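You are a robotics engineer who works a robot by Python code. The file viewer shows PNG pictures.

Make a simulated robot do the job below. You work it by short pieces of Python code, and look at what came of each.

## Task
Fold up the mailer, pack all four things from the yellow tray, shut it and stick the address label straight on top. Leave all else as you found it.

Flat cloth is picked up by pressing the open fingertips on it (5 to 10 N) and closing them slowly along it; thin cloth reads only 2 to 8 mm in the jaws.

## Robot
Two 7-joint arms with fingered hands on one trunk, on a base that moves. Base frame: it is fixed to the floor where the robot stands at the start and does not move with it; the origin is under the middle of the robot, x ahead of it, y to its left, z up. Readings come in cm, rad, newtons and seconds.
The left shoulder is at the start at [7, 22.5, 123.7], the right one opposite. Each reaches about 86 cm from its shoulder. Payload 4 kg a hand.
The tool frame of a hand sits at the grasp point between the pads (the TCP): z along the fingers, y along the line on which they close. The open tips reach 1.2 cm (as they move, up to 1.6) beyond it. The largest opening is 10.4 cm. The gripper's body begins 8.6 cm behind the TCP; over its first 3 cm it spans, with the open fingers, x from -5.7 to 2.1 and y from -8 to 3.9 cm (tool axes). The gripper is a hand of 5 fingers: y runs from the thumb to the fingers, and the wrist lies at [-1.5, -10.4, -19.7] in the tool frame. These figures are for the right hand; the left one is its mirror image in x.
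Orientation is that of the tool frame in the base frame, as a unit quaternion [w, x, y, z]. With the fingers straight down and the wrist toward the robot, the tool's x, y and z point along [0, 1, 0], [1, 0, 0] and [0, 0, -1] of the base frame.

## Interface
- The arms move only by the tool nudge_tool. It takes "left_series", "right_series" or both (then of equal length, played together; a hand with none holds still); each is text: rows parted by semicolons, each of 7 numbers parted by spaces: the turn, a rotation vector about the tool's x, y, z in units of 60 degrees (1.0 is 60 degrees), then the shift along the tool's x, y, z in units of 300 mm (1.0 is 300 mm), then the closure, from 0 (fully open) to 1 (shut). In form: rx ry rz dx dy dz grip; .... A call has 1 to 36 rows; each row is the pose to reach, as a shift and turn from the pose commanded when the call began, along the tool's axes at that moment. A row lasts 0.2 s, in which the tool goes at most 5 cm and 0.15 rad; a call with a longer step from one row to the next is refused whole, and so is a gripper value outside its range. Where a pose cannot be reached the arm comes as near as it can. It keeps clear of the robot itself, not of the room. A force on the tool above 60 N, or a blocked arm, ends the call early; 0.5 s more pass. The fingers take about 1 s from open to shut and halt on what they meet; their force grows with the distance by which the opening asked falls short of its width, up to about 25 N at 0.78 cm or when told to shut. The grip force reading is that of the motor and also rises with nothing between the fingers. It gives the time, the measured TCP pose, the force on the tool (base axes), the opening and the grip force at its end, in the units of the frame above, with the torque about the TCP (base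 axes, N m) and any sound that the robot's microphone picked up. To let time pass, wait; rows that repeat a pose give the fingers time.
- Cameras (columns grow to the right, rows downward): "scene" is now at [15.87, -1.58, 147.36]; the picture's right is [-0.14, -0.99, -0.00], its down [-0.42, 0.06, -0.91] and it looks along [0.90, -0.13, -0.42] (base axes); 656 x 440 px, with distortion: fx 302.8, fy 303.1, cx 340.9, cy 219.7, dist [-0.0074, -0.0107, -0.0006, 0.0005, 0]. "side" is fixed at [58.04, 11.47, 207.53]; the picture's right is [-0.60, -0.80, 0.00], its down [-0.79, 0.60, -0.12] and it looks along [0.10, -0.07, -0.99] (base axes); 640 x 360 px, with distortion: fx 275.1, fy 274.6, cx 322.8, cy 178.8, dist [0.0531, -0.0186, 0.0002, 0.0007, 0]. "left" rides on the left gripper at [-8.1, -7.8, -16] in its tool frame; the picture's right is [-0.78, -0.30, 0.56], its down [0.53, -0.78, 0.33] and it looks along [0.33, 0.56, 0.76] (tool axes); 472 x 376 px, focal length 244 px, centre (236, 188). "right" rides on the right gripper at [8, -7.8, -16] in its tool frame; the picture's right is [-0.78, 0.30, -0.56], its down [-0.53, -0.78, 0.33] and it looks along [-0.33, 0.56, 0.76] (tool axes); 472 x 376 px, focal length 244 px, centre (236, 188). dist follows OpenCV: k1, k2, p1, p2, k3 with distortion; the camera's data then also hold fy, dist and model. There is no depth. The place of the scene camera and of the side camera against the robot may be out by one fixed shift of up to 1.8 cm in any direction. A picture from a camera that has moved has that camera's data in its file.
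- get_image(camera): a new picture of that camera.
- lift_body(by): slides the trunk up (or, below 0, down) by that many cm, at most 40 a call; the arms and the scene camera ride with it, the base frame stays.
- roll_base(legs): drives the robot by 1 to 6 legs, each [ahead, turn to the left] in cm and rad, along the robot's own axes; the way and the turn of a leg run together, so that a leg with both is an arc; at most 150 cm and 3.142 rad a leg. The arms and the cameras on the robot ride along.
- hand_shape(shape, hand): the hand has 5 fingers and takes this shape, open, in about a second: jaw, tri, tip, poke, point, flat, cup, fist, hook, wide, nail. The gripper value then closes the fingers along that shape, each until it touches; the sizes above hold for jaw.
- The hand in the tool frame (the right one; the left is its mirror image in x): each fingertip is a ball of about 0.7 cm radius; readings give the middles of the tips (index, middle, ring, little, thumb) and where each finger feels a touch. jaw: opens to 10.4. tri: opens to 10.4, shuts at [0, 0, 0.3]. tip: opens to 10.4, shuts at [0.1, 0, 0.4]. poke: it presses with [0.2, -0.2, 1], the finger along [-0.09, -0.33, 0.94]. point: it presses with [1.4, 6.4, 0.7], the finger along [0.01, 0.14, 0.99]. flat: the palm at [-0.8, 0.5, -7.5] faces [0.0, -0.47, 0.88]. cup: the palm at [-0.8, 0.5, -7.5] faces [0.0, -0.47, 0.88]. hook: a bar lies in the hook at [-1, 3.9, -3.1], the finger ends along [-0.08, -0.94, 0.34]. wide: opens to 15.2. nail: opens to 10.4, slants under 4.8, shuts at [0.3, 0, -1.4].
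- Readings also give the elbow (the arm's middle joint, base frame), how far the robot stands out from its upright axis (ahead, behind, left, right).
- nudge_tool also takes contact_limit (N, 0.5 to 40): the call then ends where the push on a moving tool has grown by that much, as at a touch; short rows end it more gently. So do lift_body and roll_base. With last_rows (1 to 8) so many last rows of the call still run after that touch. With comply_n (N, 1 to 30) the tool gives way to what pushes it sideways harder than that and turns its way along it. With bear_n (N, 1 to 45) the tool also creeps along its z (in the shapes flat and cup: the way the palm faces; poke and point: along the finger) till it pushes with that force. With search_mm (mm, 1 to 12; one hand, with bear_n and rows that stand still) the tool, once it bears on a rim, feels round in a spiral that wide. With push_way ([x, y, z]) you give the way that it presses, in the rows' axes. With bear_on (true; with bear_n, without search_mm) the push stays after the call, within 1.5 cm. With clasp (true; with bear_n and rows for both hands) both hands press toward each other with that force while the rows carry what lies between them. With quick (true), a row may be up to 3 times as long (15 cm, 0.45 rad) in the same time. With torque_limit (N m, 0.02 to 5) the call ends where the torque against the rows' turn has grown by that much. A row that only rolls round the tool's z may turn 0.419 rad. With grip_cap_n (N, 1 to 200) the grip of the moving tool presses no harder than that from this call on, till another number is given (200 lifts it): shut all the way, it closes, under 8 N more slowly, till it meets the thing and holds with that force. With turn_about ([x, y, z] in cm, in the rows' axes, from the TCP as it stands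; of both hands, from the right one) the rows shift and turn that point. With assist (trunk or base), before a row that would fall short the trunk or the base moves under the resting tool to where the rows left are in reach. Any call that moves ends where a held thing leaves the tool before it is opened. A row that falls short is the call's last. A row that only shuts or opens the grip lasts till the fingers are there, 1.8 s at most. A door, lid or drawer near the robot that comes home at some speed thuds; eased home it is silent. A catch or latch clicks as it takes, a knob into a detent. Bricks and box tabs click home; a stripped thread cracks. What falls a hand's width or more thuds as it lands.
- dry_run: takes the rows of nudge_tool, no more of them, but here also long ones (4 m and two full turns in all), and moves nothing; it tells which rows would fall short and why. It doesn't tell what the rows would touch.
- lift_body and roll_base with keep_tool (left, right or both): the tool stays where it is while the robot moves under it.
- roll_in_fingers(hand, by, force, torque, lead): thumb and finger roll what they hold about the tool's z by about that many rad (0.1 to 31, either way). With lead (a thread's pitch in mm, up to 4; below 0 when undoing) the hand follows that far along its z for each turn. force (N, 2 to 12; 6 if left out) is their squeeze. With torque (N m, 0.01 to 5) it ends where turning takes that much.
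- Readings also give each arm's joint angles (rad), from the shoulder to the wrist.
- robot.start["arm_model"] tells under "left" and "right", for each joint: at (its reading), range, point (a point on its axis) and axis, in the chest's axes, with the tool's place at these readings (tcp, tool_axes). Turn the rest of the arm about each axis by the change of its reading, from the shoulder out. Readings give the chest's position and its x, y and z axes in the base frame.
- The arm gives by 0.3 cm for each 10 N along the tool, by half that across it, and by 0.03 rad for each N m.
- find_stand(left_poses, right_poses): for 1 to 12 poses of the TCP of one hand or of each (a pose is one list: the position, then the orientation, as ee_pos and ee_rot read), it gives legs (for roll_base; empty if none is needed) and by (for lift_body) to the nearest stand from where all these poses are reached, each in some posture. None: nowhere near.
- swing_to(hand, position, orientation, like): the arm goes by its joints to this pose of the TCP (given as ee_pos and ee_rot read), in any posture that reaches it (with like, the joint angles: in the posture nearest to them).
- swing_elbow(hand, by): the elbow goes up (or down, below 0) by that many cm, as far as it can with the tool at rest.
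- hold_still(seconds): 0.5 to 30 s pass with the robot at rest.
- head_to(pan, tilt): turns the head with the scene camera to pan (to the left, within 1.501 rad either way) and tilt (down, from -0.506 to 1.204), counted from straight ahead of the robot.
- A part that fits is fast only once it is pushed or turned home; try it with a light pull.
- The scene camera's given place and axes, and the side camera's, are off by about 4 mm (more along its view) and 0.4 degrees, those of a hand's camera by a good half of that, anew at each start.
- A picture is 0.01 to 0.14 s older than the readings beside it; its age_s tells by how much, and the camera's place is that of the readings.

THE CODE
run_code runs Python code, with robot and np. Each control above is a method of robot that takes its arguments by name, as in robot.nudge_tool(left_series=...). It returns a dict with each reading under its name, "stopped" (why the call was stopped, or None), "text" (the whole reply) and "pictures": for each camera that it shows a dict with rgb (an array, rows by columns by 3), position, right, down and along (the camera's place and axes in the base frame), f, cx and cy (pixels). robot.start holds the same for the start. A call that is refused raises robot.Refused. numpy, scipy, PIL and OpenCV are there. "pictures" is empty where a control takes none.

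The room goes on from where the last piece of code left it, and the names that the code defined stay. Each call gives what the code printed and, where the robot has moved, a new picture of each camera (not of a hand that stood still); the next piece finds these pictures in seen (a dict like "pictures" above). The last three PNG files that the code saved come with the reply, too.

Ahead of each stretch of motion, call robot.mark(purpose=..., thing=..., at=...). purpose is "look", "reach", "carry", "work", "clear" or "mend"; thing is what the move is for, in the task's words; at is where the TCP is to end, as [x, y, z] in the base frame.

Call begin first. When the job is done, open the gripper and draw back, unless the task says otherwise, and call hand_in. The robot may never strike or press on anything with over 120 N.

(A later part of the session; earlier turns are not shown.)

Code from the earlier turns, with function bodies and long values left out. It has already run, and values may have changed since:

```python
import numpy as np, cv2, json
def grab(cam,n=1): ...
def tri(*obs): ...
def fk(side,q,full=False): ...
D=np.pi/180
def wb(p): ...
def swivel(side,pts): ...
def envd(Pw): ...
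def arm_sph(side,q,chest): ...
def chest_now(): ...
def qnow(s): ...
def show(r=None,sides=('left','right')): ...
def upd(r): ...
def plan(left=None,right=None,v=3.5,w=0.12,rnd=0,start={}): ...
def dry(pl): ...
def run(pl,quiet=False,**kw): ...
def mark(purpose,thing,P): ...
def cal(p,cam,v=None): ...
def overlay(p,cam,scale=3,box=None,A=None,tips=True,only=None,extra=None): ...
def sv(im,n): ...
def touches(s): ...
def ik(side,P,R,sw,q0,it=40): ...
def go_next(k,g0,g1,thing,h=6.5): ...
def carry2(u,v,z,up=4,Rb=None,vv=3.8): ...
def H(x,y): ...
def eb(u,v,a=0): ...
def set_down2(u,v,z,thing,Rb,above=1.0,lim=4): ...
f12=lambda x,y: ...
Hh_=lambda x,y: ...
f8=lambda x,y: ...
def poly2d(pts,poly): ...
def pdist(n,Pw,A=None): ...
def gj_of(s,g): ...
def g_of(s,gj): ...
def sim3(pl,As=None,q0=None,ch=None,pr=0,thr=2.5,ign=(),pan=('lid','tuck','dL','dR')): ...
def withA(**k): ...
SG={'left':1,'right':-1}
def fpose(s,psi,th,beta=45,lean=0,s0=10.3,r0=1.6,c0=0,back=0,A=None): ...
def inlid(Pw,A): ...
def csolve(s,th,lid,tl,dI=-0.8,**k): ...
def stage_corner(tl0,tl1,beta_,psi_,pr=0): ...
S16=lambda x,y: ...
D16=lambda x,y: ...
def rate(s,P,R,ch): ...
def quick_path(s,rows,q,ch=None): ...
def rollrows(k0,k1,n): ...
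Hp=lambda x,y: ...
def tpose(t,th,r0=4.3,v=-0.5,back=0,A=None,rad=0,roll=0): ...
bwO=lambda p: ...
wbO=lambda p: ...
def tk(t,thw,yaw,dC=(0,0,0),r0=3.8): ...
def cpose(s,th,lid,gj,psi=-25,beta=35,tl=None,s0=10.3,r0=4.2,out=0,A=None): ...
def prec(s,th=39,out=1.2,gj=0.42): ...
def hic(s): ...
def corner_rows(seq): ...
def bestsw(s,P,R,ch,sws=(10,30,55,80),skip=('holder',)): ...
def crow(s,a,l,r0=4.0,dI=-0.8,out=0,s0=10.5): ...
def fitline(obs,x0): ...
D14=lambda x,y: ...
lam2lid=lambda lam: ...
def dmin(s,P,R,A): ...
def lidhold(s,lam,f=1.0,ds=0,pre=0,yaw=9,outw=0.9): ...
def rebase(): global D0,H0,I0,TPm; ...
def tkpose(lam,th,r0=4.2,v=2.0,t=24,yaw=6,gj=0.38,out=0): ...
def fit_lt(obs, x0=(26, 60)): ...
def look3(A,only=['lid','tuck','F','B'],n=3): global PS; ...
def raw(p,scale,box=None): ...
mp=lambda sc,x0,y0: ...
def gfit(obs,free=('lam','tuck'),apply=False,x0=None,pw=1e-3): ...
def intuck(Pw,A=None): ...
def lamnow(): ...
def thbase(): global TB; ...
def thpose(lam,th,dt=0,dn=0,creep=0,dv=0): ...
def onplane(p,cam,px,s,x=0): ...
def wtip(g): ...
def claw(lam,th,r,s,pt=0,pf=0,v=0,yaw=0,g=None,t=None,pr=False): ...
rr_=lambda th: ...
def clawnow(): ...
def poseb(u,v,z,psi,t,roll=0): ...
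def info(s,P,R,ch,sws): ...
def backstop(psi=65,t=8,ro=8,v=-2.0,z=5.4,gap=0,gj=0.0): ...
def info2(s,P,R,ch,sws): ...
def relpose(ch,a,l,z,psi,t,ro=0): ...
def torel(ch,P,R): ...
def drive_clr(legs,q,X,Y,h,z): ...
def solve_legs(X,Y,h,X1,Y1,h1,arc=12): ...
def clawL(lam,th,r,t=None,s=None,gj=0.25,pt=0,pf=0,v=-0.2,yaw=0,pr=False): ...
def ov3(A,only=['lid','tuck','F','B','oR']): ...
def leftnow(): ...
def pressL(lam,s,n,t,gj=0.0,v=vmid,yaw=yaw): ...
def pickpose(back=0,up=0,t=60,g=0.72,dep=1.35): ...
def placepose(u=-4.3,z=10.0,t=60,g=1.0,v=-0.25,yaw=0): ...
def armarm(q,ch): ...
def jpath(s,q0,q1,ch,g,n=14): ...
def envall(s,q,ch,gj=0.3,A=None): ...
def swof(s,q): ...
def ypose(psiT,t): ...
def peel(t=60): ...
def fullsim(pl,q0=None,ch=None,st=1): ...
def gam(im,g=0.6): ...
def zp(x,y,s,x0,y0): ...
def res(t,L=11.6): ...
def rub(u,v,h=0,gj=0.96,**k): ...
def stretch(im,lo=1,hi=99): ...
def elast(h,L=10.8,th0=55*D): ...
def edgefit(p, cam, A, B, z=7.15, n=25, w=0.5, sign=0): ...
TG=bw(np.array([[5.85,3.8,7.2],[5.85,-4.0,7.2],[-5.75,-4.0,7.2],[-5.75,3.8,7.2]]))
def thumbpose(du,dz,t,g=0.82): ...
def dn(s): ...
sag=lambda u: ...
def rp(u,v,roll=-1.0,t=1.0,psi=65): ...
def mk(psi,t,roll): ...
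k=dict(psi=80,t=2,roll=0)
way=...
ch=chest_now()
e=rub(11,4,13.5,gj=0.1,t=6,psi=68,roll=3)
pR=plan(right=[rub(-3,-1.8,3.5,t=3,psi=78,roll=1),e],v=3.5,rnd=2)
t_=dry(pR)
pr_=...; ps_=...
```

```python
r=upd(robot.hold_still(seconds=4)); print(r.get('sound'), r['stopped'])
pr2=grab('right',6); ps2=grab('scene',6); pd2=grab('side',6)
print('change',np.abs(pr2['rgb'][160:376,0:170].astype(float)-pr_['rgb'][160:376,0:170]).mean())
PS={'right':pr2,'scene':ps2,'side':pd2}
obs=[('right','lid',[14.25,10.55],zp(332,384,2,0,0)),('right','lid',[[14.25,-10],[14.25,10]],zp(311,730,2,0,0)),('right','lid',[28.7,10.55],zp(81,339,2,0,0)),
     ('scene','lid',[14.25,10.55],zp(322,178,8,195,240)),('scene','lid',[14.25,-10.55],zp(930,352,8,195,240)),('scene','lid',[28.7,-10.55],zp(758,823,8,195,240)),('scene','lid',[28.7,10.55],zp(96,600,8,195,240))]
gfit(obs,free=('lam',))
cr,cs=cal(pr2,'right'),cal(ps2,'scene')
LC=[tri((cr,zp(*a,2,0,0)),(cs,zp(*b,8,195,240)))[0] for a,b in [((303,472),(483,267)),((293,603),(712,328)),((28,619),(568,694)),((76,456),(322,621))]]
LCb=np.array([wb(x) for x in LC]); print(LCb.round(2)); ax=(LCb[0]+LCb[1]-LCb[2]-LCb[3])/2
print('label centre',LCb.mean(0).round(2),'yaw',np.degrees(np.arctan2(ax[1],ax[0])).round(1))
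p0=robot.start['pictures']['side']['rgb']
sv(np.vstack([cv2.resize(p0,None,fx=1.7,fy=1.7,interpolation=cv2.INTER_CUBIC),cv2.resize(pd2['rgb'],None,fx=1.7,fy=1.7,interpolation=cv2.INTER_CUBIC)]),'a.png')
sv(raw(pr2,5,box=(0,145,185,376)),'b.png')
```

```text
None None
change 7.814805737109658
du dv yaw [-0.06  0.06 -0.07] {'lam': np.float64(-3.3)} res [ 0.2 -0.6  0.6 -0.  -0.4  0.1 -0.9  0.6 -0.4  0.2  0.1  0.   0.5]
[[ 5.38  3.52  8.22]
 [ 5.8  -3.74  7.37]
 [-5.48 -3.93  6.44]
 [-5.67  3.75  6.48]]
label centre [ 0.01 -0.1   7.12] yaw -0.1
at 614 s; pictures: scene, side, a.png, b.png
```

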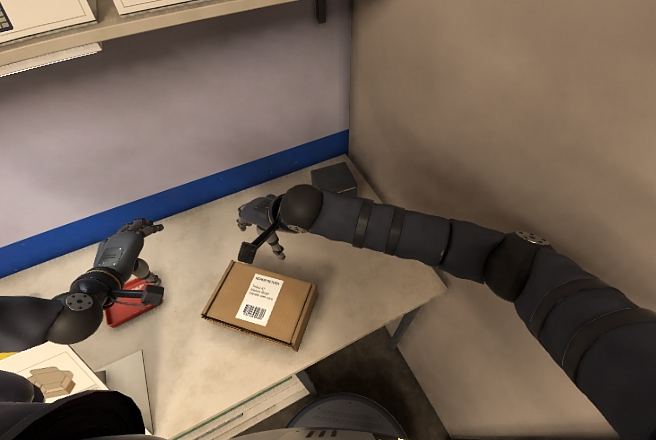

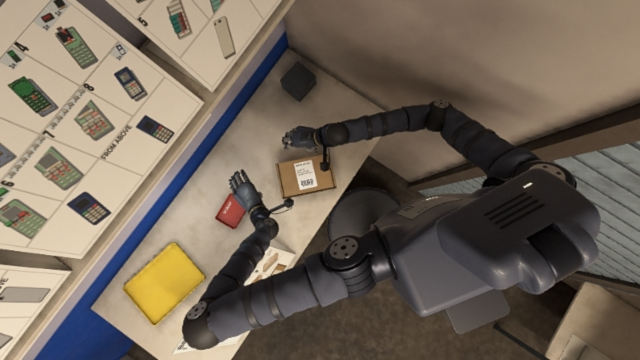

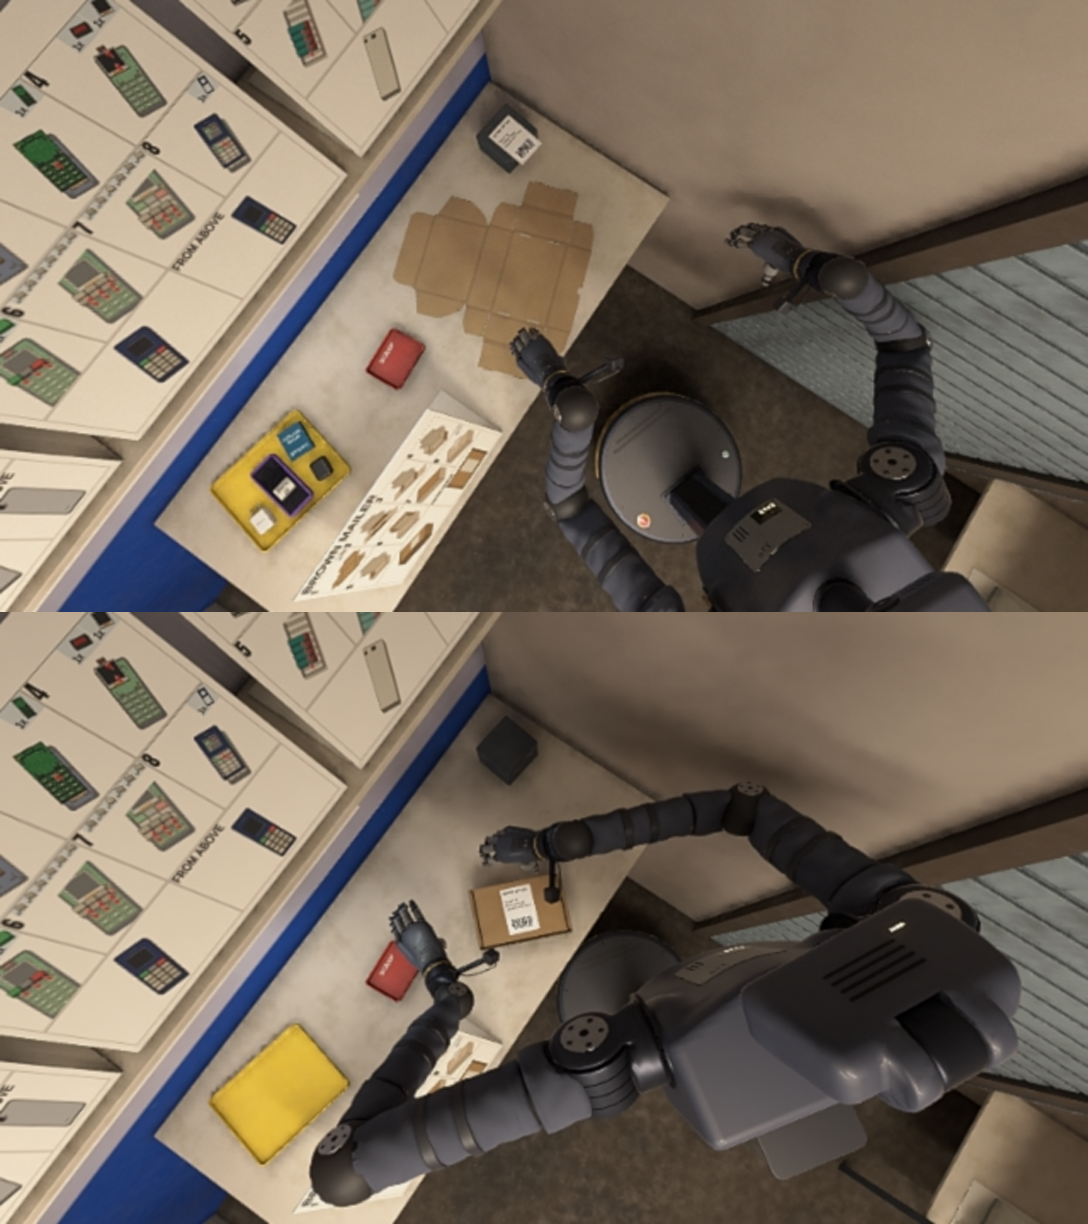

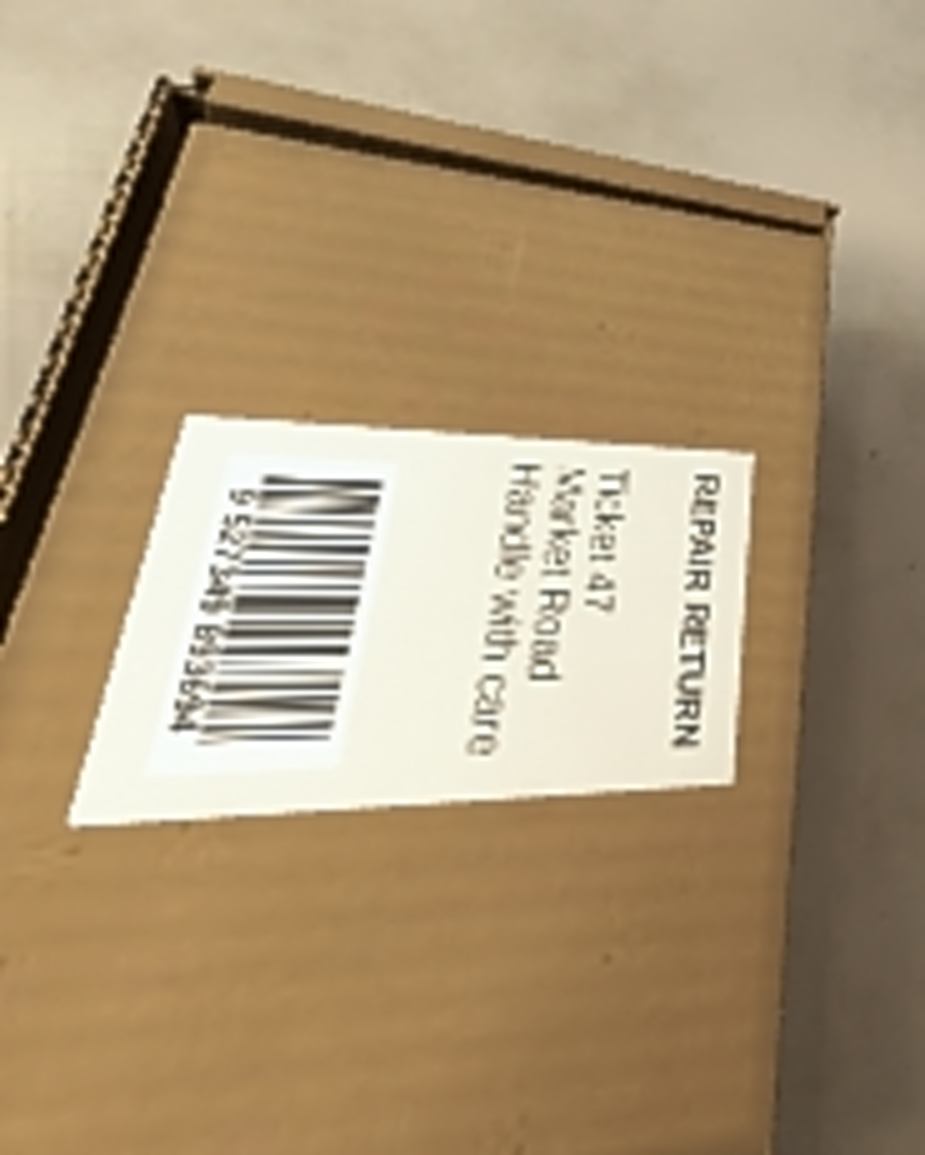

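```python
def shift(a,b,box):
    x0,y0,x1,y1=box; f=lambda p:cv2.cvtColor(p['rgb'],cv2.COLOR_RGB2GRAY)[y0:y1,x0:x1].astype(np.float32)
    M=np.eye(2,3,dtype=np.float32); cc,M=cv2.findTransformECC(f(a),f(b),M,cv2.MOTION_TRANSLATION); return round(cc,3),M[:,2].round(2)
print('label near end',shift(pr_,pr2,(5,220,85,320)),'label far end',shift(pr_,pr2,(110,225,175,310)),'red tray',shift(pr_,pr2,(10,60,130,115)))
print('brightness',pr_['rgb'].mean().round(1),pr2['rgb'].mean().round(1))
print('scene box',shift(ps_,ps2,(200,270,320,355)))
z=lambda u:7.08+(7.33-u)*np.tan(-3.3*D)
for p,cam in((pr2,'right'),):
    print('far',edgefit(p,cam,[5.87,-3.4],[5.87,3.2],z=z(5.87)+0.05),'near',edgefit(p,cam,[-5.7,-3.4],[-5.7,3.2],z=z(-5.7)+0.05),'lid back',edgefit(p,cam,[7.3,-8],[7.3,8],z=7.08,w=0.6))
show()
```

```text
label near end (0.98, array([-0.38,  0.14], dtype=float32)) label far end (0.995, array([-0.18,  0.28], dtype=float32)) red tray (0.998, array([-0.16,  0.03], dtype=float32))
brightness 126.2 121.7
scene box (1.0, array([0.03, 0.02], dtype=float32))
far (array([ 5.77, -0.1 ]), np.float64(1.8), 0.017) near (array([-5.63, -0.1 ]), np.float64(1.7), 0.012) lid back (array([7.39, 0.  ]), np.float64(0.1), 0.029)
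t 614.5 stopped: None chest z 144.03
   left_mean force : [-0.01, -0.04, -0.01]
   right_mean force : [-0.08, -0.13, 0.03]
  left box [-1.13 20.08 21.1 ] err [-0.13  0.08  0.1 ] rot 0.005 F [ 0.14  0.4  -0.4 ] w 9.48 gf 0.1 sw 133 clr 5.8 board q [ 0.57  1.61 -1.6   2.13 -0.68 -0.89  2.28]
  right box [ 8.   -0.61 22.3 ] err [ 0.02 -0.    0.07] rot 0.005 F [ 0.23  0.44 -0.9 ] w 9.42 gf 0.0 sw 60 clr 5.4 wall q [ 0.96 -0.03 -1.44  1.45  0.64 -0.93  0.52]
at 614 s; pictures: none, as the robot has not moved
```

Request:
hand_in()

```text
Handed in.
```

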